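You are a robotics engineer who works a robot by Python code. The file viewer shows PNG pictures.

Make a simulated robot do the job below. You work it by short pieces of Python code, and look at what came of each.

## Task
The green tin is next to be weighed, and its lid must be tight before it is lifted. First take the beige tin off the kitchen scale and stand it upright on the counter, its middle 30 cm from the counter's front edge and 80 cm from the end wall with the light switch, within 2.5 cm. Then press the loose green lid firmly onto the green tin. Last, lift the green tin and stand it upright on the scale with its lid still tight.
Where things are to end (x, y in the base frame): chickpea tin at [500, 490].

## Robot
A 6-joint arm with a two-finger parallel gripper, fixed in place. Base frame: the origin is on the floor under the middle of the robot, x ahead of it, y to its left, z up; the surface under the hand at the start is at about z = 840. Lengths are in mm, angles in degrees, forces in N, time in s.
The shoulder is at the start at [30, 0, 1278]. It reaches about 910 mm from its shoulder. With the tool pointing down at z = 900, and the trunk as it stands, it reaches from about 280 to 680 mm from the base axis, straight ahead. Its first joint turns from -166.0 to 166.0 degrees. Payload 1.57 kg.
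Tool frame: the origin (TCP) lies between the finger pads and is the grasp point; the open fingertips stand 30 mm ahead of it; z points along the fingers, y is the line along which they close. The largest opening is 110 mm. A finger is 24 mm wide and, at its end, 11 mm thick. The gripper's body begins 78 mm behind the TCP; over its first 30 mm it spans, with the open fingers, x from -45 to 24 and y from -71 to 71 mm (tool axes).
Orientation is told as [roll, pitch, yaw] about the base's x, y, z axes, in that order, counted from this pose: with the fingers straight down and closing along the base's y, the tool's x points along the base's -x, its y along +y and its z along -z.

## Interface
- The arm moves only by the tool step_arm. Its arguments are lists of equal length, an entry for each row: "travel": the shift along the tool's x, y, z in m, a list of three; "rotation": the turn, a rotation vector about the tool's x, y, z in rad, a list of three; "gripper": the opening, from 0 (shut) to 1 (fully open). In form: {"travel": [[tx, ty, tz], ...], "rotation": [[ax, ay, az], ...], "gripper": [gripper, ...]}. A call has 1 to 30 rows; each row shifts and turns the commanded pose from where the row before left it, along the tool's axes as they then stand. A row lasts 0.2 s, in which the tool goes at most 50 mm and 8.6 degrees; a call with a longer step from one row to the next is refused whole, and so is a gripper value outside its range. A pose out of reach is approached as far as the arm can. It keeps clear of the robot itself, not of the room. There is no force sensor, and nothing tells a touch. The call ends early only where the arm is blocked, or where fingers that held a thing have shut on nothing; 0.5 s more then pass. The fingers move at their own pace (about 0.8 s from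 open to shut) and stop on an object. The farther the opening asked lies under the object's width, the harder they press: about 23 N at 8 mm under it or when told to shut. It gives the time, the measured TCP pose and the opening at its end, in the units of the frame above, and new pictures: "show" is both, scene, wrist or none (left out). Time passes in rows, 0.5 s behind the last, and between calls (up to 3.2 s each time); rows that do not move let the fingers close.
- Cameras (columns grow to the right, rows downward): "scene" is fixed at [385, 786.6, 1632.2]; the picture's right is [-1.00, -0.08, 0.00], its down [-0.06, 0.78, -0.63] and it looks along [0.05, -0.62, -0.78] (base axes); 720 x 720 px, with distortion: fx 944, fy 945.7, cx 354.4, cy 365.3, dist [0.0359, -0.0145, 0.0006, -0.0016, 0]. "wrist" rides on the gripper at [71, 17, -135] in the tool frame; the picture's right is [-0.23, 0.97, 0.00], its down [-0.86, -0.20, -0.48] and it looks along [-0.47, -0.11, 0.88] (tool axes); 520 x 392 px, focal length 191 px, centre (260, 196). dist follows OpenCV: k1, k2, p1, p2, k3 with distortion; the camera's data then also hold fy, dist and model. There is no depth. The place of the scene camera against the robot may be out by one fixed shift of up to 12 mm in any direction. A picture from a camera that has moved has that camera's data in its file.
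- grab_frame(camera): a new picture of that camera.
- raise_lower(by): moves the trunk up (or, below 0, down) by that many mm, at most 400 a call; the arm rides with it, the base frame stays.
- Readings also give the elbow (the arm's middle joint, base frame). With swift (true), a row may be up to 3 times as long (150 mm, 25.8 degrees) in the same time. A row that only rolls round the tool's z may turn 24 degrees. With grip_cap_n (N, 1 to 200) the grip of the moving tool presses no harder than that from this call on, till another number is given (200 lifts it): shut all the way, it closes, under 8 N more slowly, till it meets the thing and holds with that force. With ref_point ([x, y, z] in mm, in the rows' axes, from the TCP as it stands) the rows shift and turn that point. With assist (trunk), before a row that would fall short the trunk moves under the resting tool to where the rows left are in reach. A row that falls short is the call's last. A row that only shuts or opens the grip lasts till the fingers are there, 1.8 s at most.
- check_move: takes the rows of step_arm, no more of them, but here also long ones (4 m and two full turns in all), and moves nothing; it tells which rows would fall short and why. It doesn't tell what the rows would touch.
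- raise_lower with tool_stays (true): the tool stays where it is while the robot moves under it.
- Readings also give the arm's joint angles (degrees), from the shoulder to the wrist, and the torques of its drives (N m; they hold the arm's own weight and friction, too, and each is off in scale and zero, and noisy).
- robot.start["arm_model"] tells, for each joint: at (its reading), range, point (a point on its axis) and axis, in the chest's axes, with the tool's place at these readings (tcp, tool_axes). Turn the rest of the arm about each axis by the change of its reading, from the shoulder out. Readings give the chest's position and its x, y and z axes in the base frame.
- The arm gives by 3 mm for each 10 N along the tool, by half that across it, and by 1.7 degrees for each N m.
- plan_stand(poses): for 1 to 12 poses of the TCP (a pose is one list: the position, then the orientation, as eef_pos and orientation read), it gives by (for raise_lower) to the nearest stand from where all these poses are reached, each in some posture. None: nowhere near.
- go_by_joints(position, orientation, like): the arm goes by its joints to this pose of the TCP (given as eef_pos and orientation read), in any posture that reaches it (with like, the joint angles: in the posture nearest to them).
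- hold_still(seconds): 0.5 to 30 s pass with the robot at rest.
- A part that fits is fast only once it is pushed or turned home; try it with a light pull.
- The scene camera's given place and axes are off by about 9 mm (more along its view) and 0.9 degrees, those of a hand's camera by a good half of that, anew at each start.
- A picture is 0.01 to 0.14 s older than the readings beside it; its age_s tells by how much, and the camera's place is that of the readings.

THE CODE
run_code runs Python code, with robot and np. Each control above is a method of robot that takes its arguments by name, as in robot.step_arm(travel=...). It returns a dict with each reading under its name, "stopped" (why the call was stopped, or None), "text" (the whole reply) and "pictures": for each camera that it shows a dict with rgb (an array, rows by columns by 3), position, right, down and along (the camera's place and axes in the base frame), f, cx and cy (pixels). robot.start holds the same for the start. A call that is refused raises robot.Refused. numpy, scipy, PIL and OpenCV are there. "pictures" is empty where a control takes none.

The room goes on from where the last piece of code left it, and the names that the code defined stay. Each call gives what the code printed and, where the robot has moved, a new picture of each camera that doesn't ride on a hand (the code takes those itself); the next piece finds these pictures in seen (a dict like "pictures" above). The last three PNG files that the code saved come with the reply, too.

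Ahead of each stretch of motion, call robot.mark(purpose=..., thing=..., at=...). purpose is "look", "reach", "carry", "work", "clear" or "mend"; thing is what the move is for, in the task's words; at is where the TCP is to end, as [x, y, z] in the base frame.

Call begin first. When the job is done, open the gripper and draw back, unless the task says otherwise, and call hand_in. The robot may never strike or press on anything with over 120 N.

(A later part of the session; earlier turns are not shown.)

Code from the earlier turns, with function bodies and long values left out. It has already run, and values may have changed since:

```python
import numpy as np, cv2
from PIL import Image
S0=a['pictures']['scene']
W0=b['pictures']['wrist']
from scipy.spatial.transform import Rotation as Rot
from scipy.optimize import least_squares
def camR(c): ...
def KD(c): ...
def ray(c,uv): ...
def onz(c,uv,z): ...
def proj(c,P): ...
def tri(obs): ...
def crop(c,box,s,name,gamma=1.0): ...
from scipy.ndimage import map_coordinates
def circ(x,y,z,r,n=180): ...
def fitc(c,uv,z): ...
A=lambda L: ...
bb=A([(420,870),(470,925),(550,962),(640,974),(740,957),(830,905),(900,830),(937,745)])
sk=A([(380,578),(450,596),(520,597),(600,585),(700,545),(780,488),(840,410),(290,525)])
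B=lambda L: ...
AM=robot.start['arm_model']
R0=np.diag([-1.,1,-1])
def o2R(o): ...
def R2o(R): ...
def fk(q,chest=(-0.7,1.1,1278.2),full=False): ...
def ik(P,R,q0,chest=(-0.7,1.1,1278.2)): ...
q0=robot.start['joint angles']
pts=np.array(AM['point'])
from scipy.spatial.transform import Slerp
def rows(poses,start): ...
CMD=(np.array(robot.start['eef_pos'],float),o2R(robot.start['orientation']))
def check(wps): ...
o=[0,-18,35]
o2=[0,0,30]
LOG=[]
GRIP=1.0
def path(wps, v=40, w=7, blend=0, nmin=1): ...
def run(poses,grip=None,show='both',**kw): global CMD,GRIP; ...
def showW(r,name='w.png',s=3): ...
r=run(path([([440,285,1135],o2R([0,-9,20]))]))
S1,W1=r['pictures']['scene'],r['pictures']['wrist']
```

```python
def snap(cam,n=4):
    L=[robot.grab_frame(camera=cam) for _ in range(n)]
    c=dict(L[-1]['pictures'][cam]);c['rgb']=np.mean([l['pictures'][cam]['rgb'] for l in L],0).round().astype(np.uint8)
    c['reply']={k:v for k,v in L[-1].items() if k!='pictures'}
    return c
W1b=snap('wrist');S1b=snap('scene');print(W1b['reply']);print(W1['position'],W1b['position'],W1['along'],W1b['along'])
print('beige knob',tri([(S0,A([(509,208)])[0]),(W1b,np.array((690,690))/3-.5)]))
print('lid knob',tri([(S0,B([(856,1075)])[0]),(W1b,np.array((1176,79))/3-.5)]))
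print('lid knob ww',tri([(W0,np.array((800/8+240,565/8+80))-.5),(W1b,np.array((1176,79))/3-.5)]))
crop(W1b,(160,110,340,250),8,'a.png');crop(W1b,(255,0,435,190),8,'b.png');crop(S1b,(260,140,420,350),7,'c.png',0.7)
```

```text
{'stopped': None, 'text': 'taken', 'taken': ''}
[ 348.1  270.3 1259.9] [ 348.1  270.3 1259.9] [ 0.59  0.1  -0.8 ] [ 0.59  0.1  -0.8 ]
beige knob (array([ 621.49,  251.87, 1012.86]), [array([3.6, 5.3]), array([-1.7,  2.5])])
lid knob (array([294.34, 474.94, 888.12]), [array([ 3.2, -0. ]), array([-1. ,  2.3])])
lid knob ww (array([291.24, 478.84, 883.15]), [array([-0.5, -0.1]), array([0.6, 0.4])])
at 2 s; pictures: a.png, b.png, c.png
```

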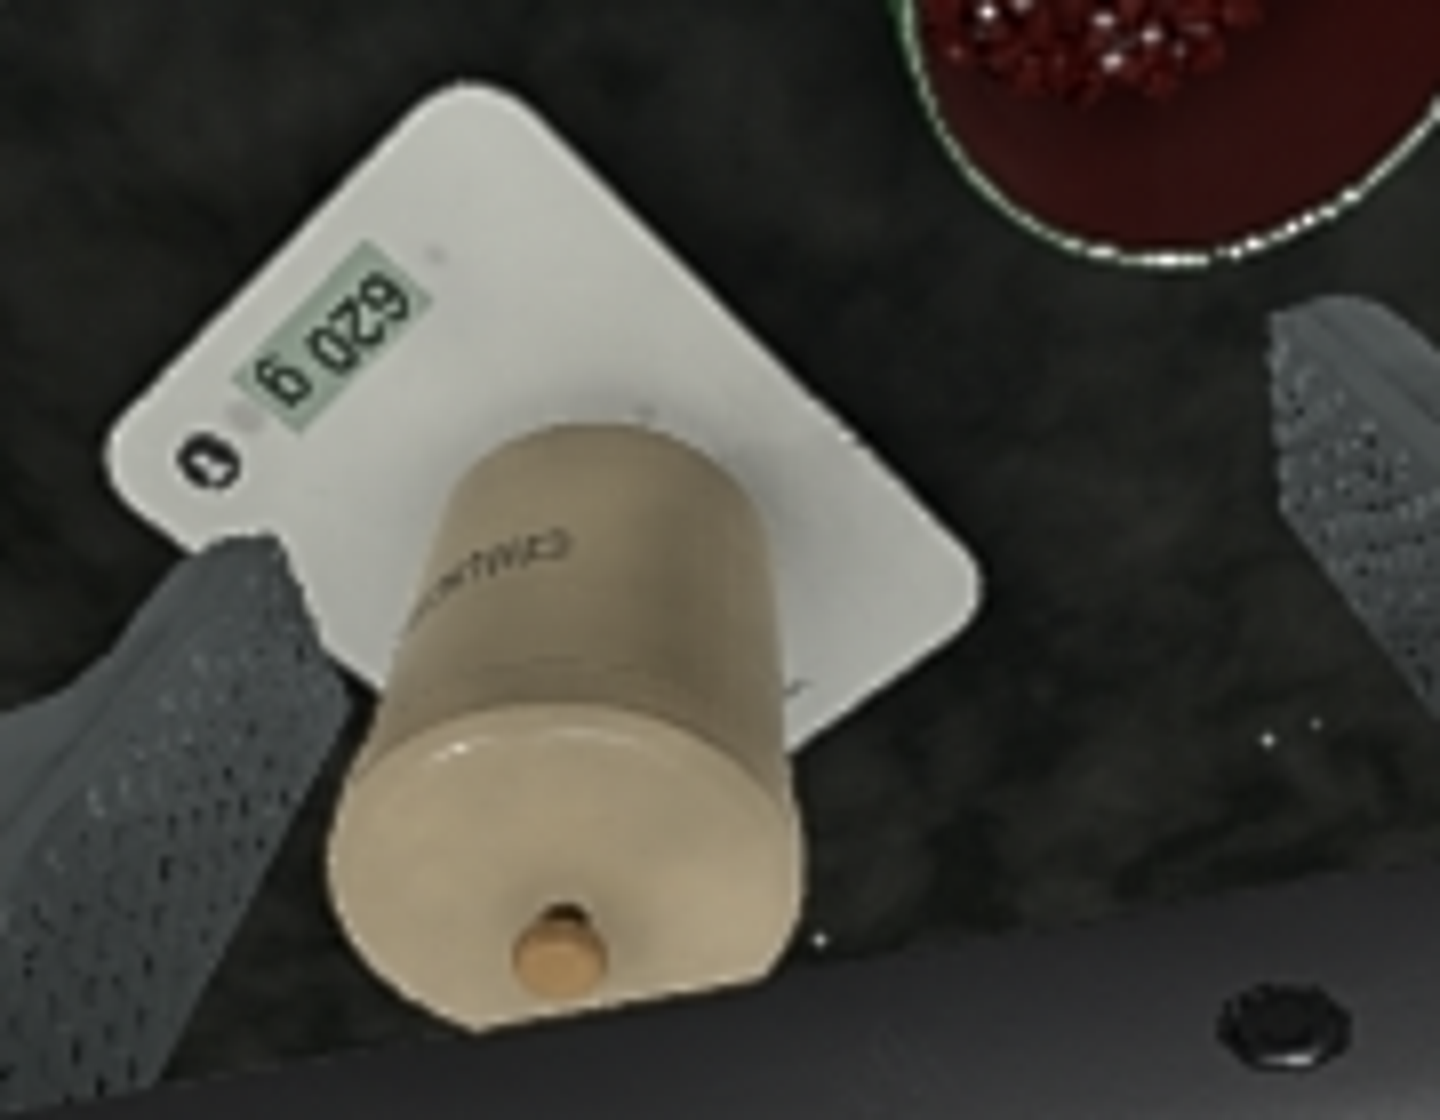

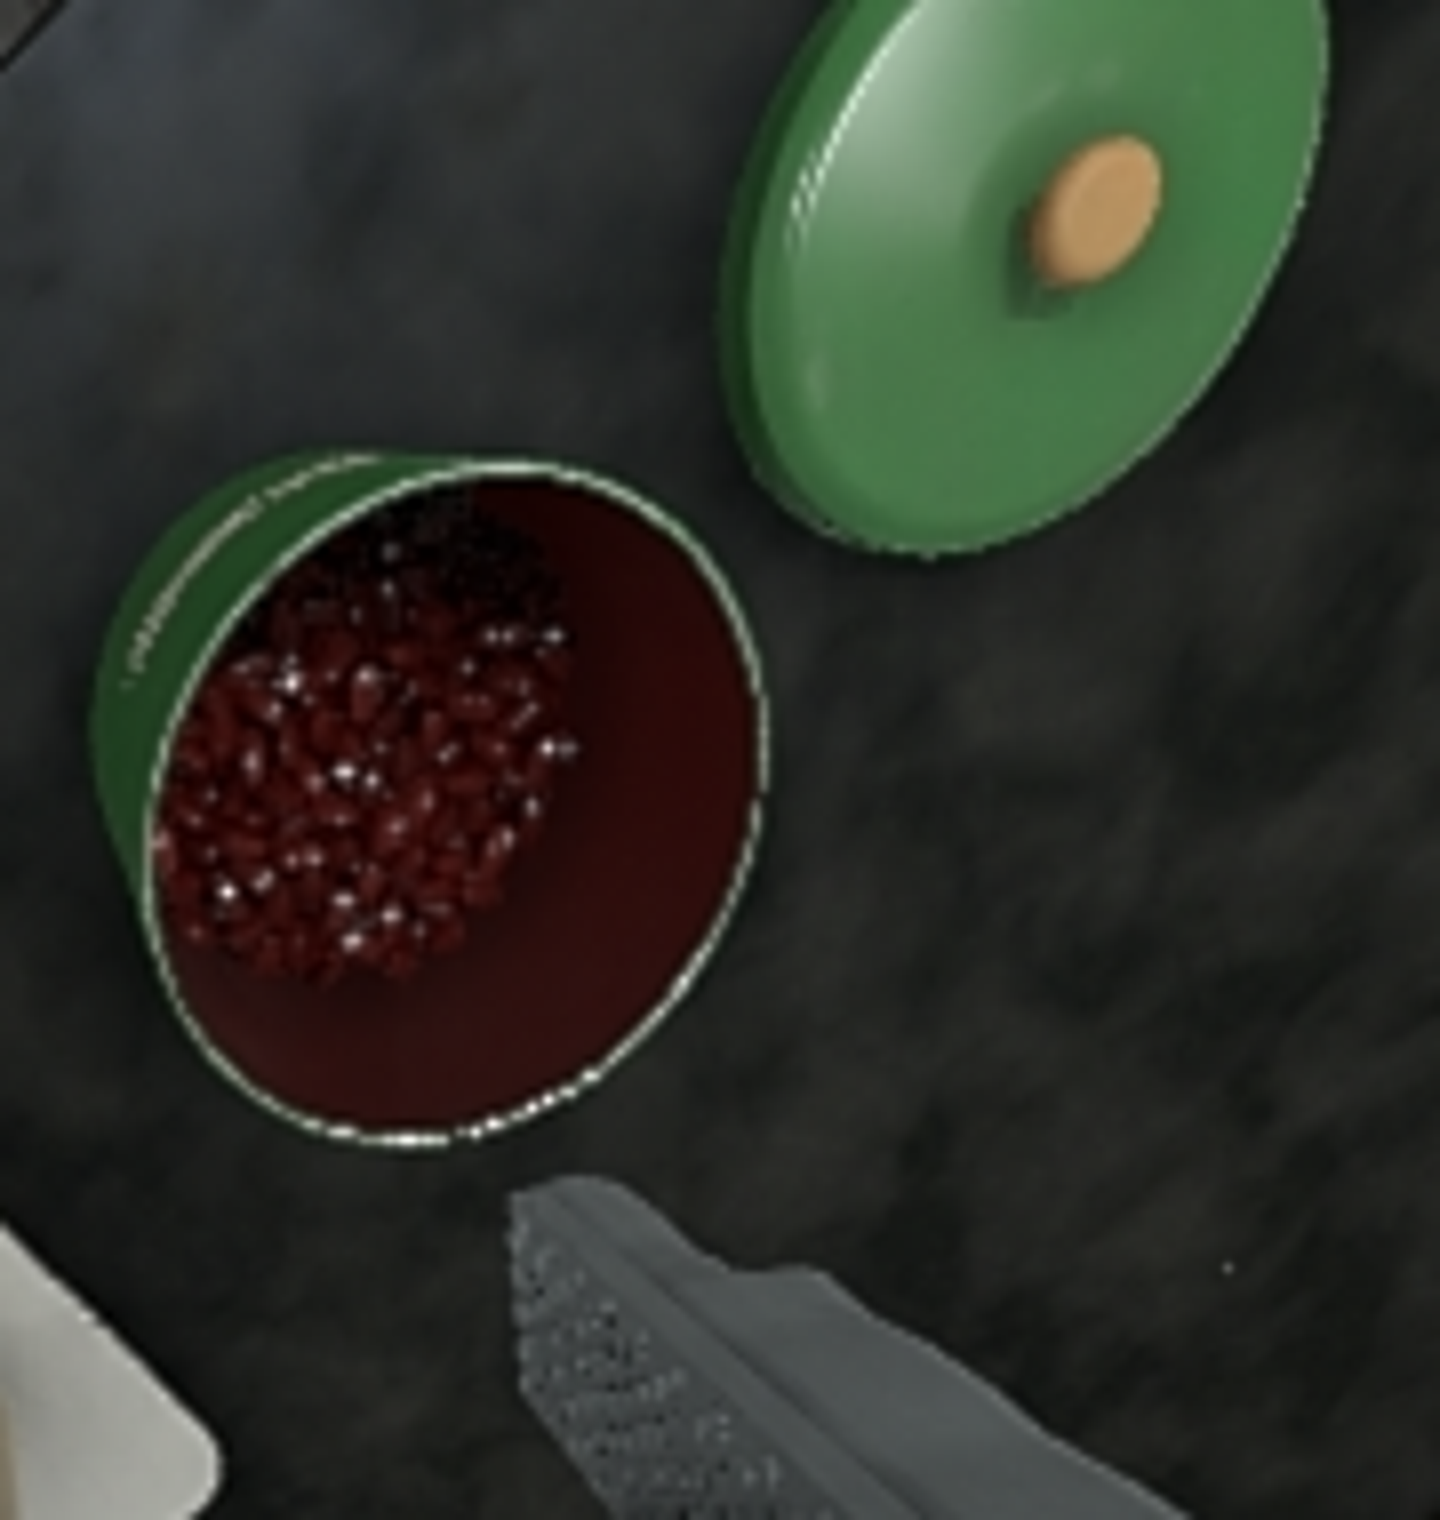

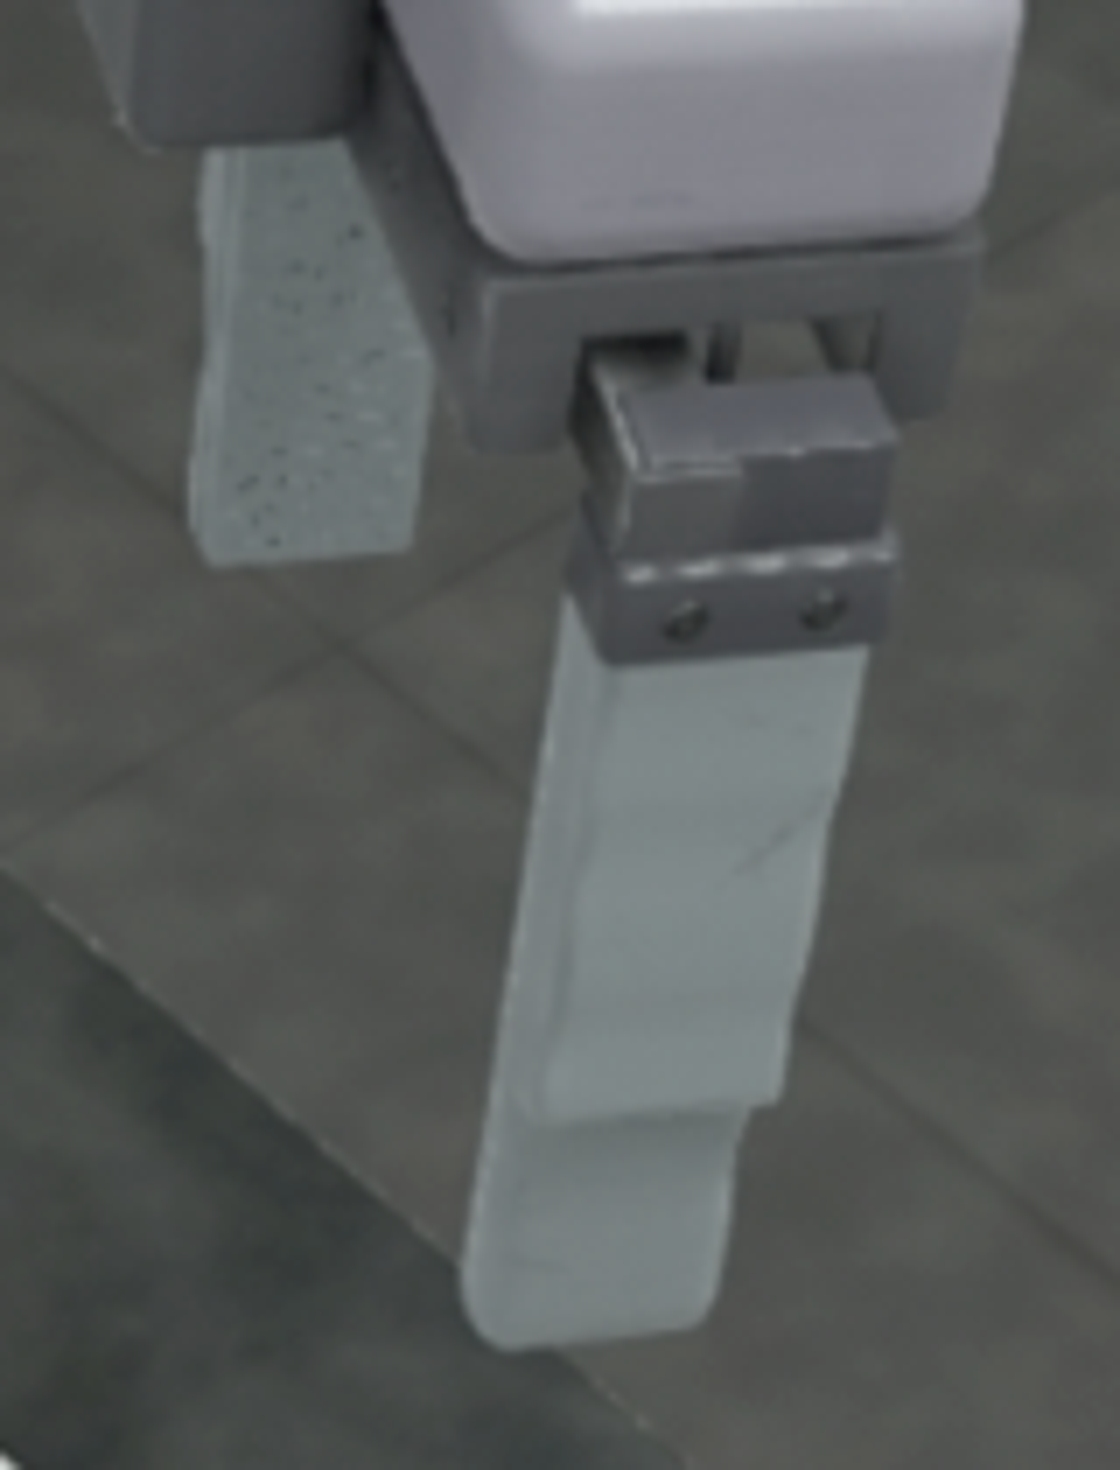

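```python
RB=o2R([0,-15,35])
r=run(path([([604,242,1088],RB)]),grip=0.55)
W2=snap('wrist');S2=snap('scene');showW(r)
```

```text
# 1 rows 7 stopped None cmd [ 604.  242. 1088.] [ -0. -15.  35.]
time: 4.1
eef_pos: [604.7, 240.8, 1088.7]
orientation: [0.3, -15.1, 34.7]
finger_gap: 60.5
joint angles: [-21.3, 48.6, 0.0, 76.8, -6.5, 46.8, -29.6]
joint torques: [-0.6, -21.53, -0.28, -6.73, 0.08, -0.27, 0.11]
elbow: [294.5, 102.9, 1473.9]
joints allow a turn about the tool's z of: [200.0, -140.0]
trunk travel left (down, up): [-271.0, 319.0]
chest position: [-0.9, 1.1, 1278.2]
chest axes: [[1.0, 0.0, 0.0001], [0.0, 1.0, 0.0], [-0.0001, 0.0, 1.0]]
at 4 s; pictures: scene, w.png
```

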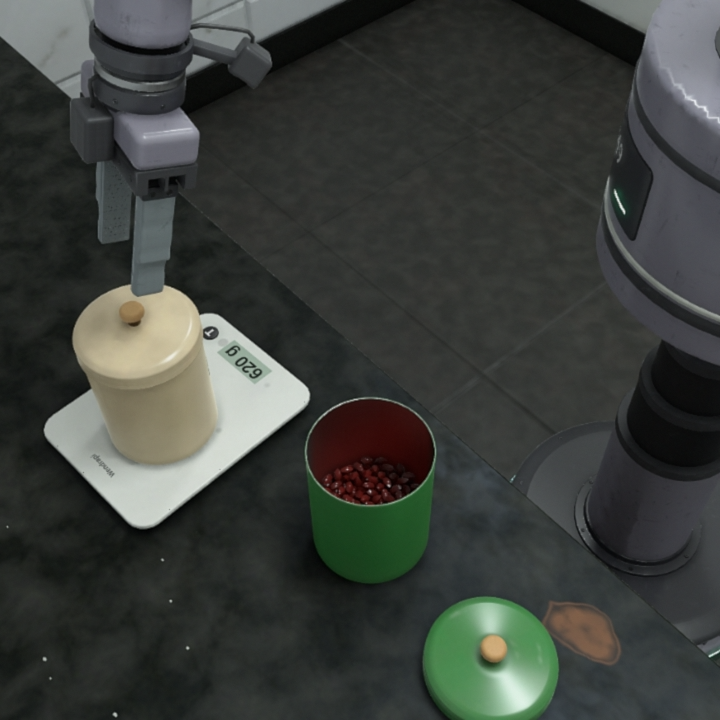

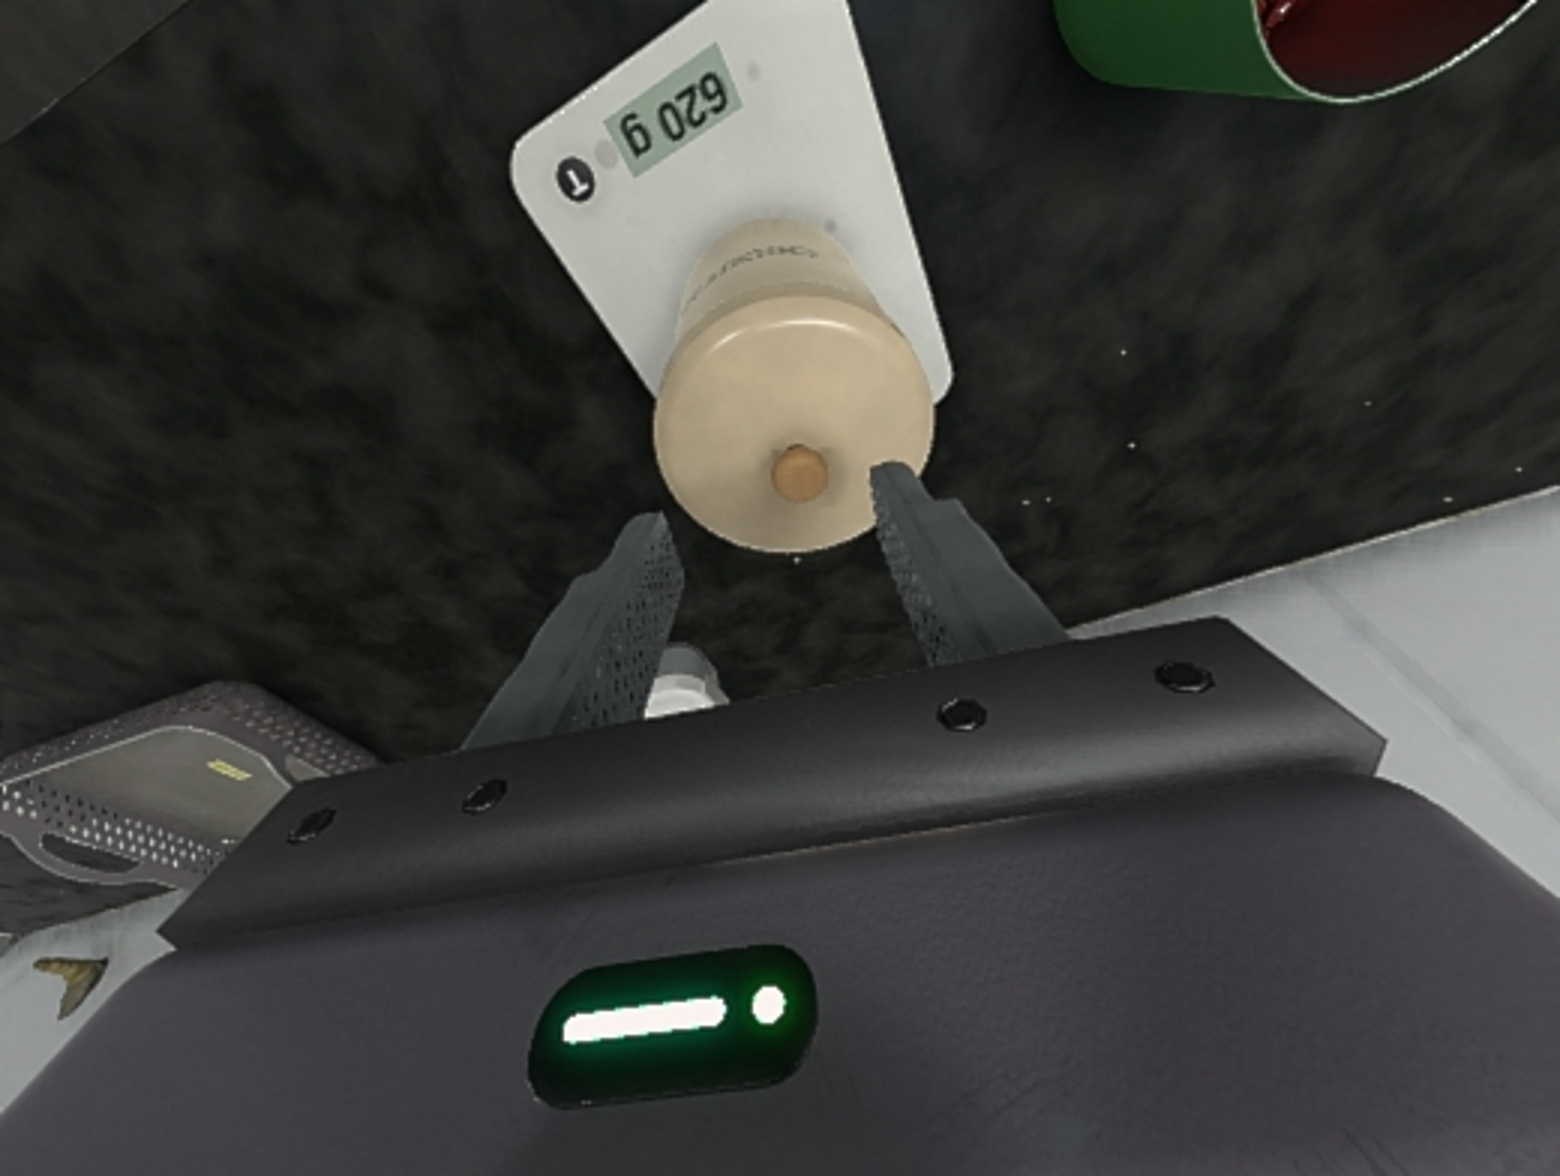

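```python
crop(W2,(165,0,385,215),7,'a.png');crop(S2,(70,150,210,340),8,'b.png',0.7);crop(S0,(590,170,720,390),7,'c.png',0.7)
def blob(c,uv,r=3):
    g=c['rgb'].astype(float).mean(2);u,v=int(round(uv[0])),int(round(uv[1]))
    p=g[v-r:v+r+1,u-r:u+r+1];j,i=np.unravel_index(p.argmax(),p.shape);u+=i-r;v+=j-r
    p=g[v-r:v+r+1,u-r:u+r+1];p=np.clip(p-np.median(p)-0.2*(p.max()-np.median(p)),0,None);yy,xx=np.mgrid[-r:r+1,-r:r+1]
    return np.array([u+(p*xx).sum()/p.sum(),v+(p*yy).sum()/p.sum()])
for uv in [(187.5,648),(44.5,659),(115,714.5),(162,559.5),(170.5,601),(50,678),(7,526)]:
    b=blob(S1b,uv,4);P=onz(S0,b,840);print(b,P,proj(W1b,P)*3,proj(W2,P)*3)
```

```text
[187.18 647.54] [[555.4  475.68 840.  ]] [[974.77 501.29]] [[1110.75  362.13]]
[ 44.24 658.6 ] [[675.12 494.5  840.  ]] [[953.49 612.86]] [[1018.5   510.79]]
[114.68 714.17] [[603.81 535.98 840.  ]] [[1021.67  554.95]] [[1123.98  451.85]]
[162.02 559.37] [[594.74 395.01 840.  ]] [[870.72 533.33]] [[975.08 374.55]]
[170.24 600.63] [[578.88 434.29 840.  ]] [[919.55 521.32]] [[1037.86  373.12]]
[ 49.97 677.9 ] [[665.46 510.44 840.  ]] [[972.51 606.24]] [[1042.21  506.93]]
[  7.   526.34] [[746.76 372.49 840.  ]] [[817.17 658.79]] [[842.3  537.62]]
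at 4 s; pictures: a.png, b.png, c.png
```

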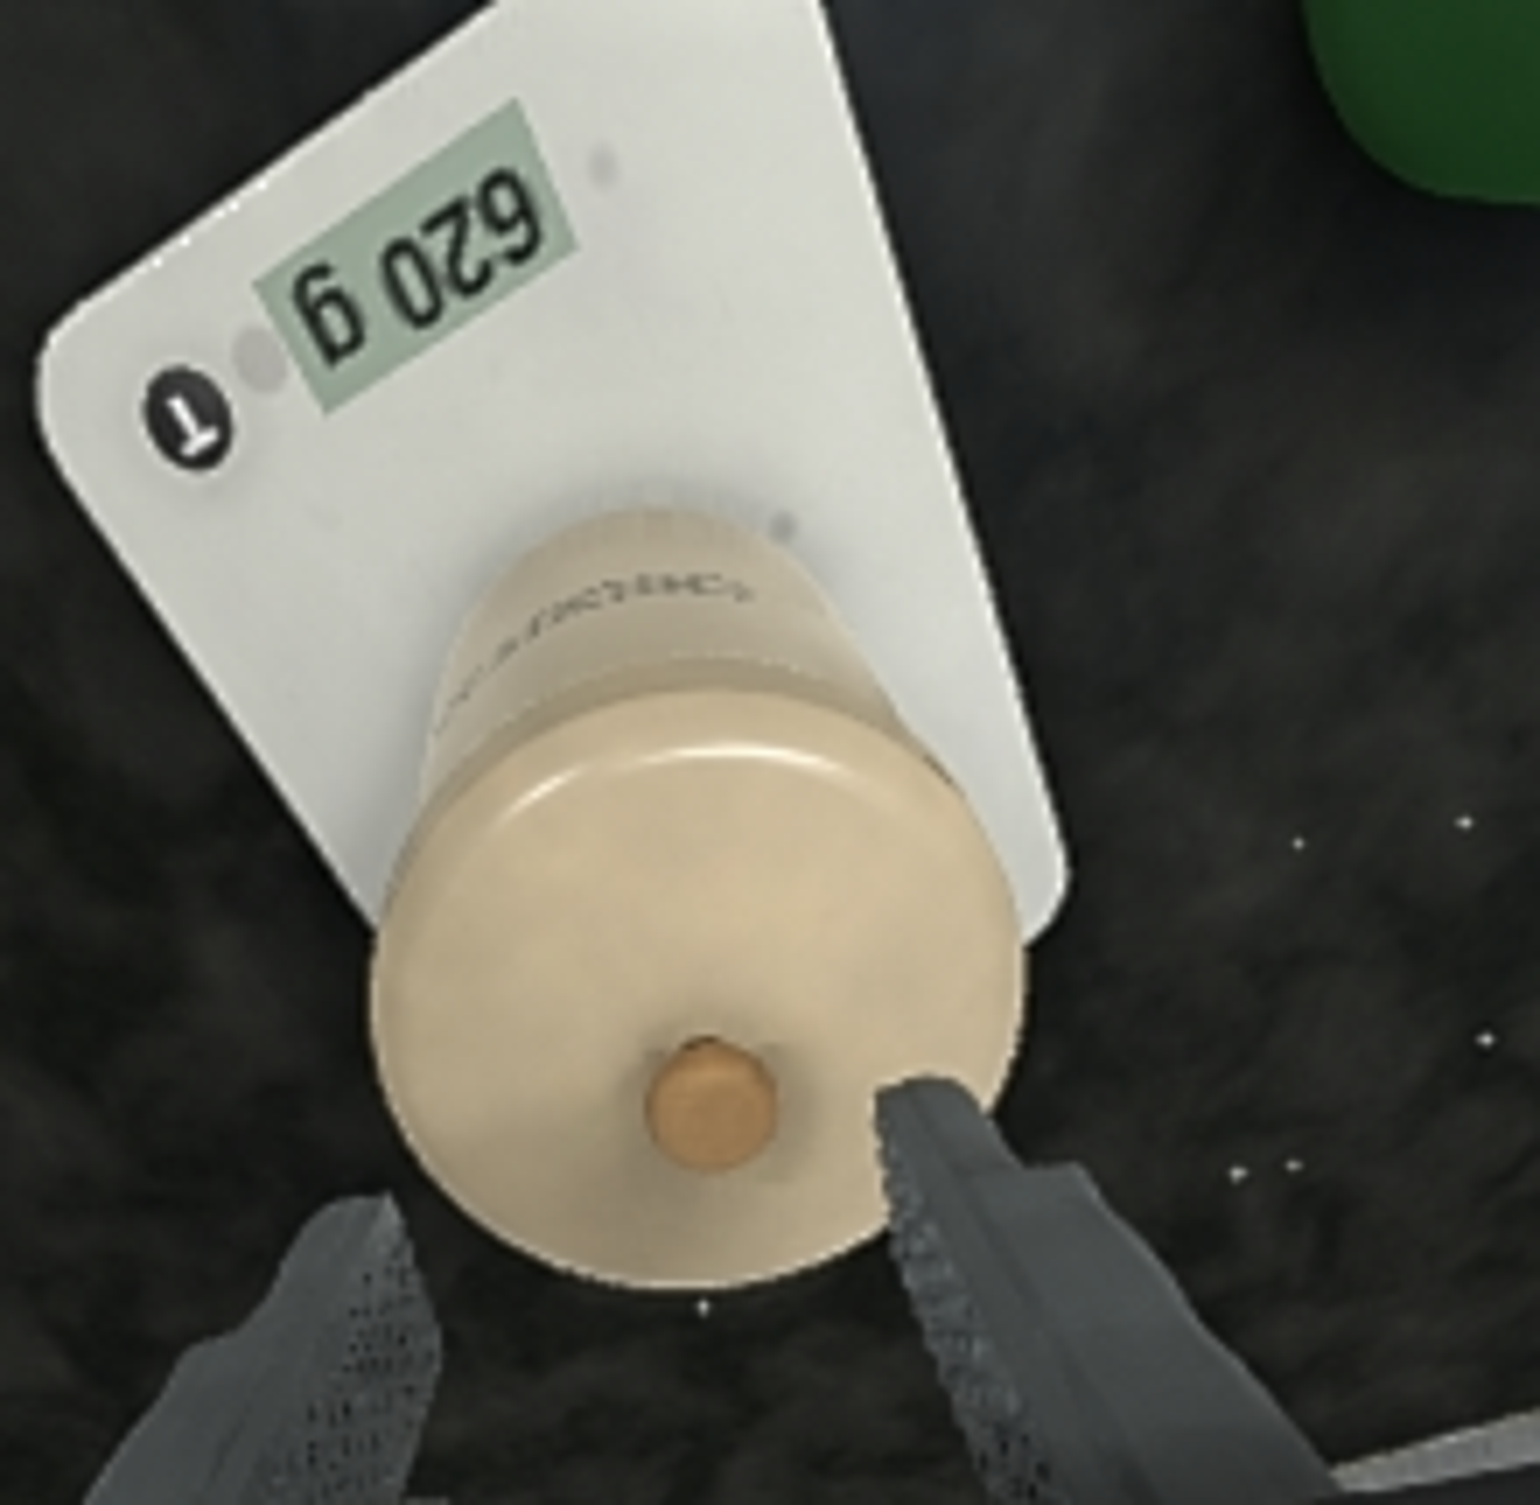

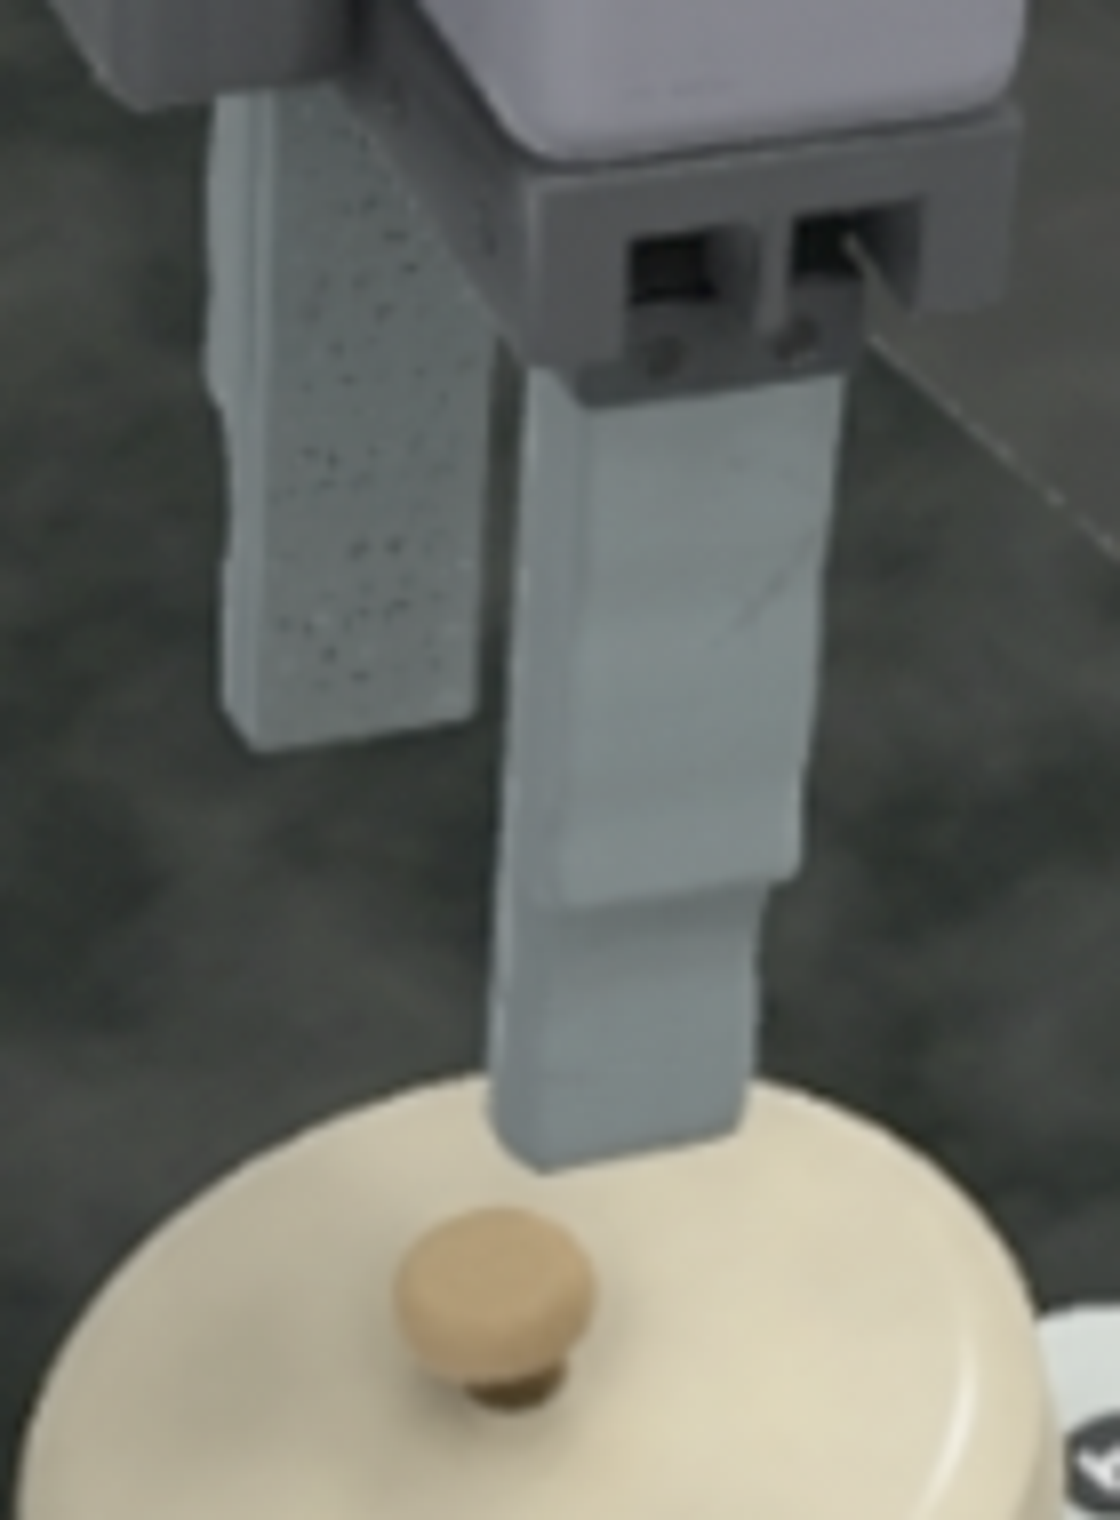

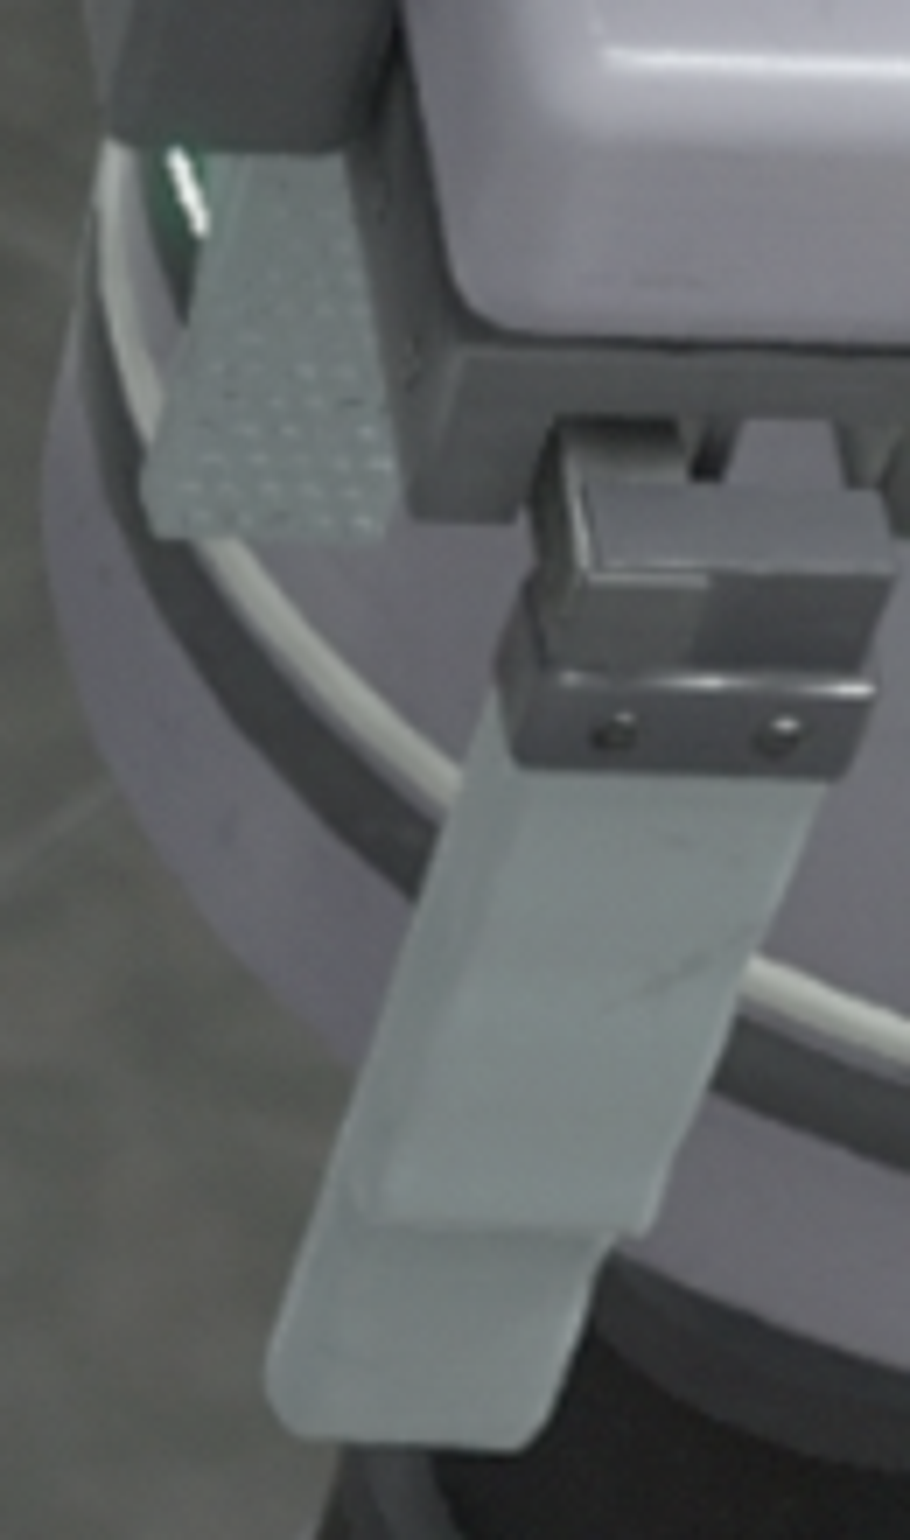

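```python
def C(box,s): return lambda u,v:np.array([u/s+box[0]-.5,v/s+box[1]-.5])
POSES=[]
def addpose(r): POSES.append((np.array(r['eef_pos'],float),o2R(r['orientation']),r['finger_gap']));return len(POSES)-1
addpose(robot.start);addpose(LOG[0]);addpose(LOG[1])
Wt=[];Wr=[]
for (P,R,g),c in zip(POSES,(W0,W1b,W2)):
    Wt.append(R.T@(c['position']-P));Wr.append(camR(c)@R);print(Wt[-1],Wr[-1].ravel())
Wt0=np.mean(Wt,0);Wr0=Rot.from_matrix(Wr).mean().as_matrix()
def ridge(c,cam,x,y,z,r,n=72,rng=4):
    g=c['rgb'].astype(float).min(2);p=proj(cam,circ(x,y,z,r,n));t=np.roll(p,-1,0)-np.roll(p,1,0);nn=np.c_[t[:,1],-t[:,0]];nn/=np.linalg.norm(nn,axis=1,keepdims=True)
    out=[];s=np.arange(-rng,rng+.01,.1)
    for a,b in zip(p,nn):
        q=a+s[:,None]*b
        if q.min()<1 or q[:,0].max()>g.shape[1]-2 or q[:,1].max()>g.shape[0]-2: continue
        v=map_coordinates(g,q.T[::-1],order=1);k=v.argmax()
        if v[k]<60: continue
        w=np.clip(v-0.6*v[k],0,None)*(abs(s-s[k])<1.5);out.append(a+b*(w@s/w.sum()))
    return np.array(out)
rimS=ridge(S1b,S0,407.33,353.27,980,53.2,rng=4);rim1=ridge(W1b,W1b,407,354,975,53.2,rng=6);rim2=ridge(W2,W2,407,354,975,53.2,n=144,rng=9)
print(len(rimS),len(rim1),len(rim2),fitc(S0,rimS,975),fitc(W1b,rim1,975),fitc(W2,rim2,975))
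cA=C((30,270),5);cB=C((280,380),4);c0=C((240,80),8);c1a=C((160,110),8);c1b=C((255,0),8);c2=C((165,0),7);c3=C((0,0),3)
# landmarks: name -> (plane or None, {view: uv});  view 's' or pose index
LM={
'bk':(None,{'s':cA(509,208),1:c1a(560,957),2:c2(712,1107)}),
'gk':(None,{'s':cB(856,1075),0:c0(800,565),1:c1b(1096,210)}),
'T':('sc',{'s':cA(903,315),1:c1a(209,461),2:c2(187,418)}),
'd1':('sc',{'s':cA(1020,351),1:c1a(231,376),2:c2(251,283)}),
'd2':('sc',{'s':cA(1211,505),1:c1a(369,238),2:c2(518,96)}),
'd3':('sc',{'s':cA(1127,571),1:c1a(433,297),2:c2(579,247)}),
'd4':('sc',{'s':cA(936,411),1:c1a(297,433),2:c2(326,416)}),
'sp1':('sc',{'s':cA(1185,576),1:c1a(436,254),2:c2(602,165)}),
'sp2':('sc',{'s':cA(944,799),1:c1a(646,410),2:c2(783,526)}),
'c1':('ct',{'s':np.array([187.18,647.54]),2:blob(W2,c2(1465,822))}),
'c2':('ct',{'s':np.array([44.24,658.6]),1:blob(W1b,c1a(1268,740)),2:blob(W2,c2(1238,1172))}),
'c3':('ct',{'s':np.array([114.68,714.17]),2:blob(W2,c2(1486,1039))}),
'c4':('ct',{'s':np.array([170.24,600.63]),2:blob(W2,c2(1298,843))}),
'c5':('ct',{'s':np.array([49.97,677.9]),1:blob(W1b,c1a(1316,723),2),2:blob(W2,c2(1294,1165))}),
'c6':('ct',{1:blob(W1b,c1a(820,940),2),2:blob(W2,c2(703,1307),1)}),
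'c7':('ct',{0:blob(W0,c3(1438,517)),1:blob(W1b,c3(1458,412))}),
'c8':('ct',{0:blob(W0,c3(1408,616)),1:blob(W1b,c3(1368,523)),2:blob(W2,c3(1448,499))}),
'st':('ct',{'s':cB(1080,884),0:c0(513,390)}),
}
CIRC={'rim':([407,354,975,53.2],{'s':rimS,1:rim1,2:rim2})}
s0=C((590,170),7);s1=C((260,140),7);s2=C((70,150),8)
# fingertip corners: (view, pose, sx, side, outer, uv)
FT=[('s',0,-1,-1,0,s0(155,537)),('s',0,1,-1,0,s0(385,543)),('s',0,-1,1,1,s0(292,1440)),('s',0,1,1,1,s0(530,1452)),
('s',1,-1,-1,0,s1(210,567)),('s',1,1,-1,0,s1(411,548)),('s',1,-1,1,1,s1(497,1351)),('s',1,1,1,1,s1(708,1325)),
('s',2,-1,-1,0,s2(256,753)),('s',2,1,-1,0,s2(474,716)),('s',2,-1,1,1,s2(540,1175)),('s',2,1,1,1,s2(742,1131)),
('w',1,1,-1,0,c1a(276,533)),('w',1,-1,-1,0,c1a(352,690)),('w',1,1,1,0,c1b(510,1194)),('w',1,-1,1,0,c1b(521,1387)),
('w',2,1,-1,0,c2(390,1192)),('w',2,-1,-1,0,c2(443,1350)),('w',2,1,1,0,c2(875,1090)),('w',2,-1,1,0,c2(890,1250))]
SR0=camR(S0)
def mk(base,pos,R,**k):
    c={kk:v for kk,v in base.items() if kk not in('rgb','reply')};c.update(position=pos,right=R[0],down=R[1],along=R[2],**k);return c
rv=lambda v:Rot.from_rotvec(np.radians(v)).as_matrix()
def pose_(d,i):
    P,R,g=POSES[i];e=d.get('p%d'%i,np.zeros(6));return P+e[:3],rv(e[3:])@R
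def cams(d):
    o={'s':mk(S0,S0['position']+d['s'][:3],rv(d['s'][3:])@SR0)}
    for i in range(len(POSES)):
        P,R=pose_(d,i);o[i]=mk(W0,P+R@(Wt0+d['w'][:3]),rv(d['w'][3:])@Wr0@R.T,cx=259.5,cy=195.5)
    return o
EXTRA=[];XP={}
def BA(d0=None):
    d={'s':np.zeros(6),'w':np.zeros(6),'f':np.array([10.5,30,9,0.]),'ct':np.array([840.]),'sc':np.array([858.])}
    for i in range(len(POSES)): d['p%d'%i]=np.zeros(6)
    cs=cams(d)
    for k,(pl,ob) in LM.items(): d['L'+k]=tri([(cs[v],uv) for v,uv in ob.items()])[0]
    for k,(p,ob) in CIRC.items(): d['C'+k]=np.array(p,float)
    for k,v in XP.items(): d[k]=np.array(v,float)
    if d0: d.update({k:v for k,v in d0.items() if k in d})
    keys=list(d);sz=np.cumsum([0]+[len(d[k]) for k in keys]);un=lambda x:{k:x[sz[i]:sz[i+1]] for i,k in enumerate(keys)}
    def f(x,parts=False):
        d=un(x);cs=cams(d);o={}
        o['prior']=np.r_[d['s']/[12,12,12,.9,.9,.9],d['w']/[4,4,4,.5,.5,.5],(d['f']-[10.5,30,9,0])/[2,.7,2,.7],(d['ct']-840)/5]
        o['pose']=np.concatenate([d['p%d'%i]/[.4,.4,.4,.15,.15,.15] for i in range(len(POSES))])
        for k,(pl,ob) in LM.items():
            X=d['L'+k];o[k]=np.concatenate([(proj(cs[v],X)[0]-uv)/.4 for v,uv in ob.items()]+([(X[2]-d[pl])/.5] if pl else []))
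        for k,(p,ob) in CIRC.items():
            p=d['C'+k];o[k]=np.concatenate([(np.linalg.norm(onz(cs[v],uv,p[2])[:,:2]-p[:2],axis=1)-p[3])/1. for v,uv in ob.items()])
        e=[]
        for v,i,sx,sd,ou,uv in FT:
            P,R=pose_(d,i);X=P+R@[sx*d['f'][0],sd*(POSES[i][2]/2+d['f'][3]+ou*d['f'][2]),d['f'][1]]
            e.append((proj(cs['s' if v=='s' else i],X)[0]-uv)/.8)
        o['ft']=np.concatenate(e)
        for j,fn in enumerate(EXTRA): o['x%d'%j]=fn(d,cs)
        return o if parts else np.concatenate(list(o.values()))
    r=least_squares(f,np.concatenate([d[k] for k in keys]),loss='soft_l1',f_scale=1.5,max_nfev=40)
    sd=un(np.sqrt(np.diag(np.linalg.pinv(r.jac.T@r.jac))));d=un(r.x)
    print({k:round(float(np.sqrt(np.mean(v**2))),2) for k,v in f(r.x,True).items()})
    for k in d:
        if k[0]!='L' or LM[k[1:]][0] is None: print(k,d[k],'+-',sd[k])
    return d
D=BA();CS=cams(D)
```

```text
[  70.7   18.2 -138. ] [-0.23  0.97 -0.   -0.85 -0.2  -0.48 -0.47 -0.11  0.88]
[  71.3    17.44 -136.73] [-0.23  0.97 -0.   -0.86 -0.2  -0.48 -0.47 -0.11  0.88]
[  71.46   19.27 -137.26] [-0.23  0.97  0.   -0.86 -0.2  -0.48 -0.46 -0.11  0.88]
72 45 19 (array([407.68, 348.67,  53.78]), np.float64(0.2514333159523621)) (array([396.99, 358.07,  52.9 ]), np.float64(0.3852032992518228)) (array([393.31, 356.15,  57.09]), np.float64(0.11896531222257568))
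{'prior': 0.87, 'pose': 0.47, 'bk': 0.09, 'gk': 0.41, 'T': 0.21, 'd1': 0.45, 'd2': 0.31, 'd3': 0.58, 'd4': 0.4, 'sp1': 0.38, 'sp2': 0.42, 'c1': 0.29, 'c2': 0.18, 'c3': 0.4, 'c4': 0.37, 'c5': 0.46, 'c6': 0.39, 'c7': 0.02, 'c8': 0.28, 'st': 0.15, 'rim': 0.26, 'ft': 0.68}
s [ -7.97  -0.4  -16.76   0.04   0.31  -1.08] +- [2.26 2.15 2.15 0.19 0.17 0.1 ]
w [-7.25 -2.18  5.75  0.   -0.43  0.31] +- [0.61 0.6  0.96 0.16 0.17 0.15]
f [11.33 29.78  9.93  0.91] +- [0.17 0.71 0.74 0.31]
ct [840.21] +- [1.5]
sc [857.66] +- [1.5]
p0 [-0.13  0.08  0.03  0.02 -0.04 -0.02] +- [0.4  0.38 0.37 0.11 0.12 0.12]
p1 [0.58 0.05 0.04 0.03 0.   0.07] +- [0.42 0.32 0.33 0.1  0.11 0.1 ]
p2 [-0.31 -0.13 -0.06 -0.09  0.03  0.07] +- [0.45 0.37 0.36 0.11 0.12 0.11]
Lbk [ 614.39  260.42 1017.47] +- [0.67 0.57 1.03]
Lgk [298.12 480.98 878.69] +- [0.69 0.91 1.46]
Crim [404.6  360.32 974.47  52.43] +- [0.46 0.56 1.03 0.15]
at 4 s; pictures: none, as the robot has not moved
```

```python
def zon(c,xy,uv):
    r=least_squares(lambda z:proj(c,[xy[0],xy[1],z[0]])[0]-uv,[1000]);return r.x[0],r.fun
print('stem base',zon(CS['s'],D['Lbk'],s2(514,1372)))
print('bottom',fitc(CS['s'],bb,857.7),[ (z,fitc(CS['s'],sk,z)[0]) for z in (976,980,984)])
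KB=D['Lbk'].copy();PG=KB-22.3*RB[:,2];print(PG)
r=run(path([(PG-22*RB[:,2],RB),(PG,RB)],v=16,blend=10),grip=0.42)
W3=snap('wrist');S3=snap('scene');addpose(r)
crop(W3,(190,90,340,230),8,'a.png');crop(S3,(70,230,210,400),8,'b.png')
```

```text
stem base (np.float64(1004.9527934486493), array([ 0.47, -0.14]))
bottom (array([615.5 , 259.09,  52.62]), np.float64(0.42247427823712247)) [(976, array([616.55, 257.12,  55.14])), (980, array([615.05, 260.43,  54.79])), (984, array([613.55, 263.74,  54.45]))]
[ 609.67  257.11 1039.01]
# 2 rows 6 stopped None cmd [ 609.67  257.11 1039.01] [ -0. -15.  35.]
time: 5.7
eef_pos: [608.0, 256.5, 1039.4]
orientation: [0.3, -15.1, 34.7]
finger_gap: 46.5
joint angles: [-22.7, 55.1, 0.0, 73.7, -5.5, 42.6, -27.3]
joint torques: [-0.32, -21.65, -0.29, -6.65, 0.03, -0.3, 0.08]
elbow: [308.5, 114.1, 1443.2]
joints allow a turn about the tool's z of: [200.0, -140.0]
trunk travel left (down, up): [-271.0, 319.0]
chest position: [-0.8, 1.1, 1278.2]
chest axes: [[1.0, 0.0, 0.0001], [0.0, 1.0, 0.0], [-0.0001, 0.0, 1.0]]
at 6 s; pictures: scene, a.png, b.png
```

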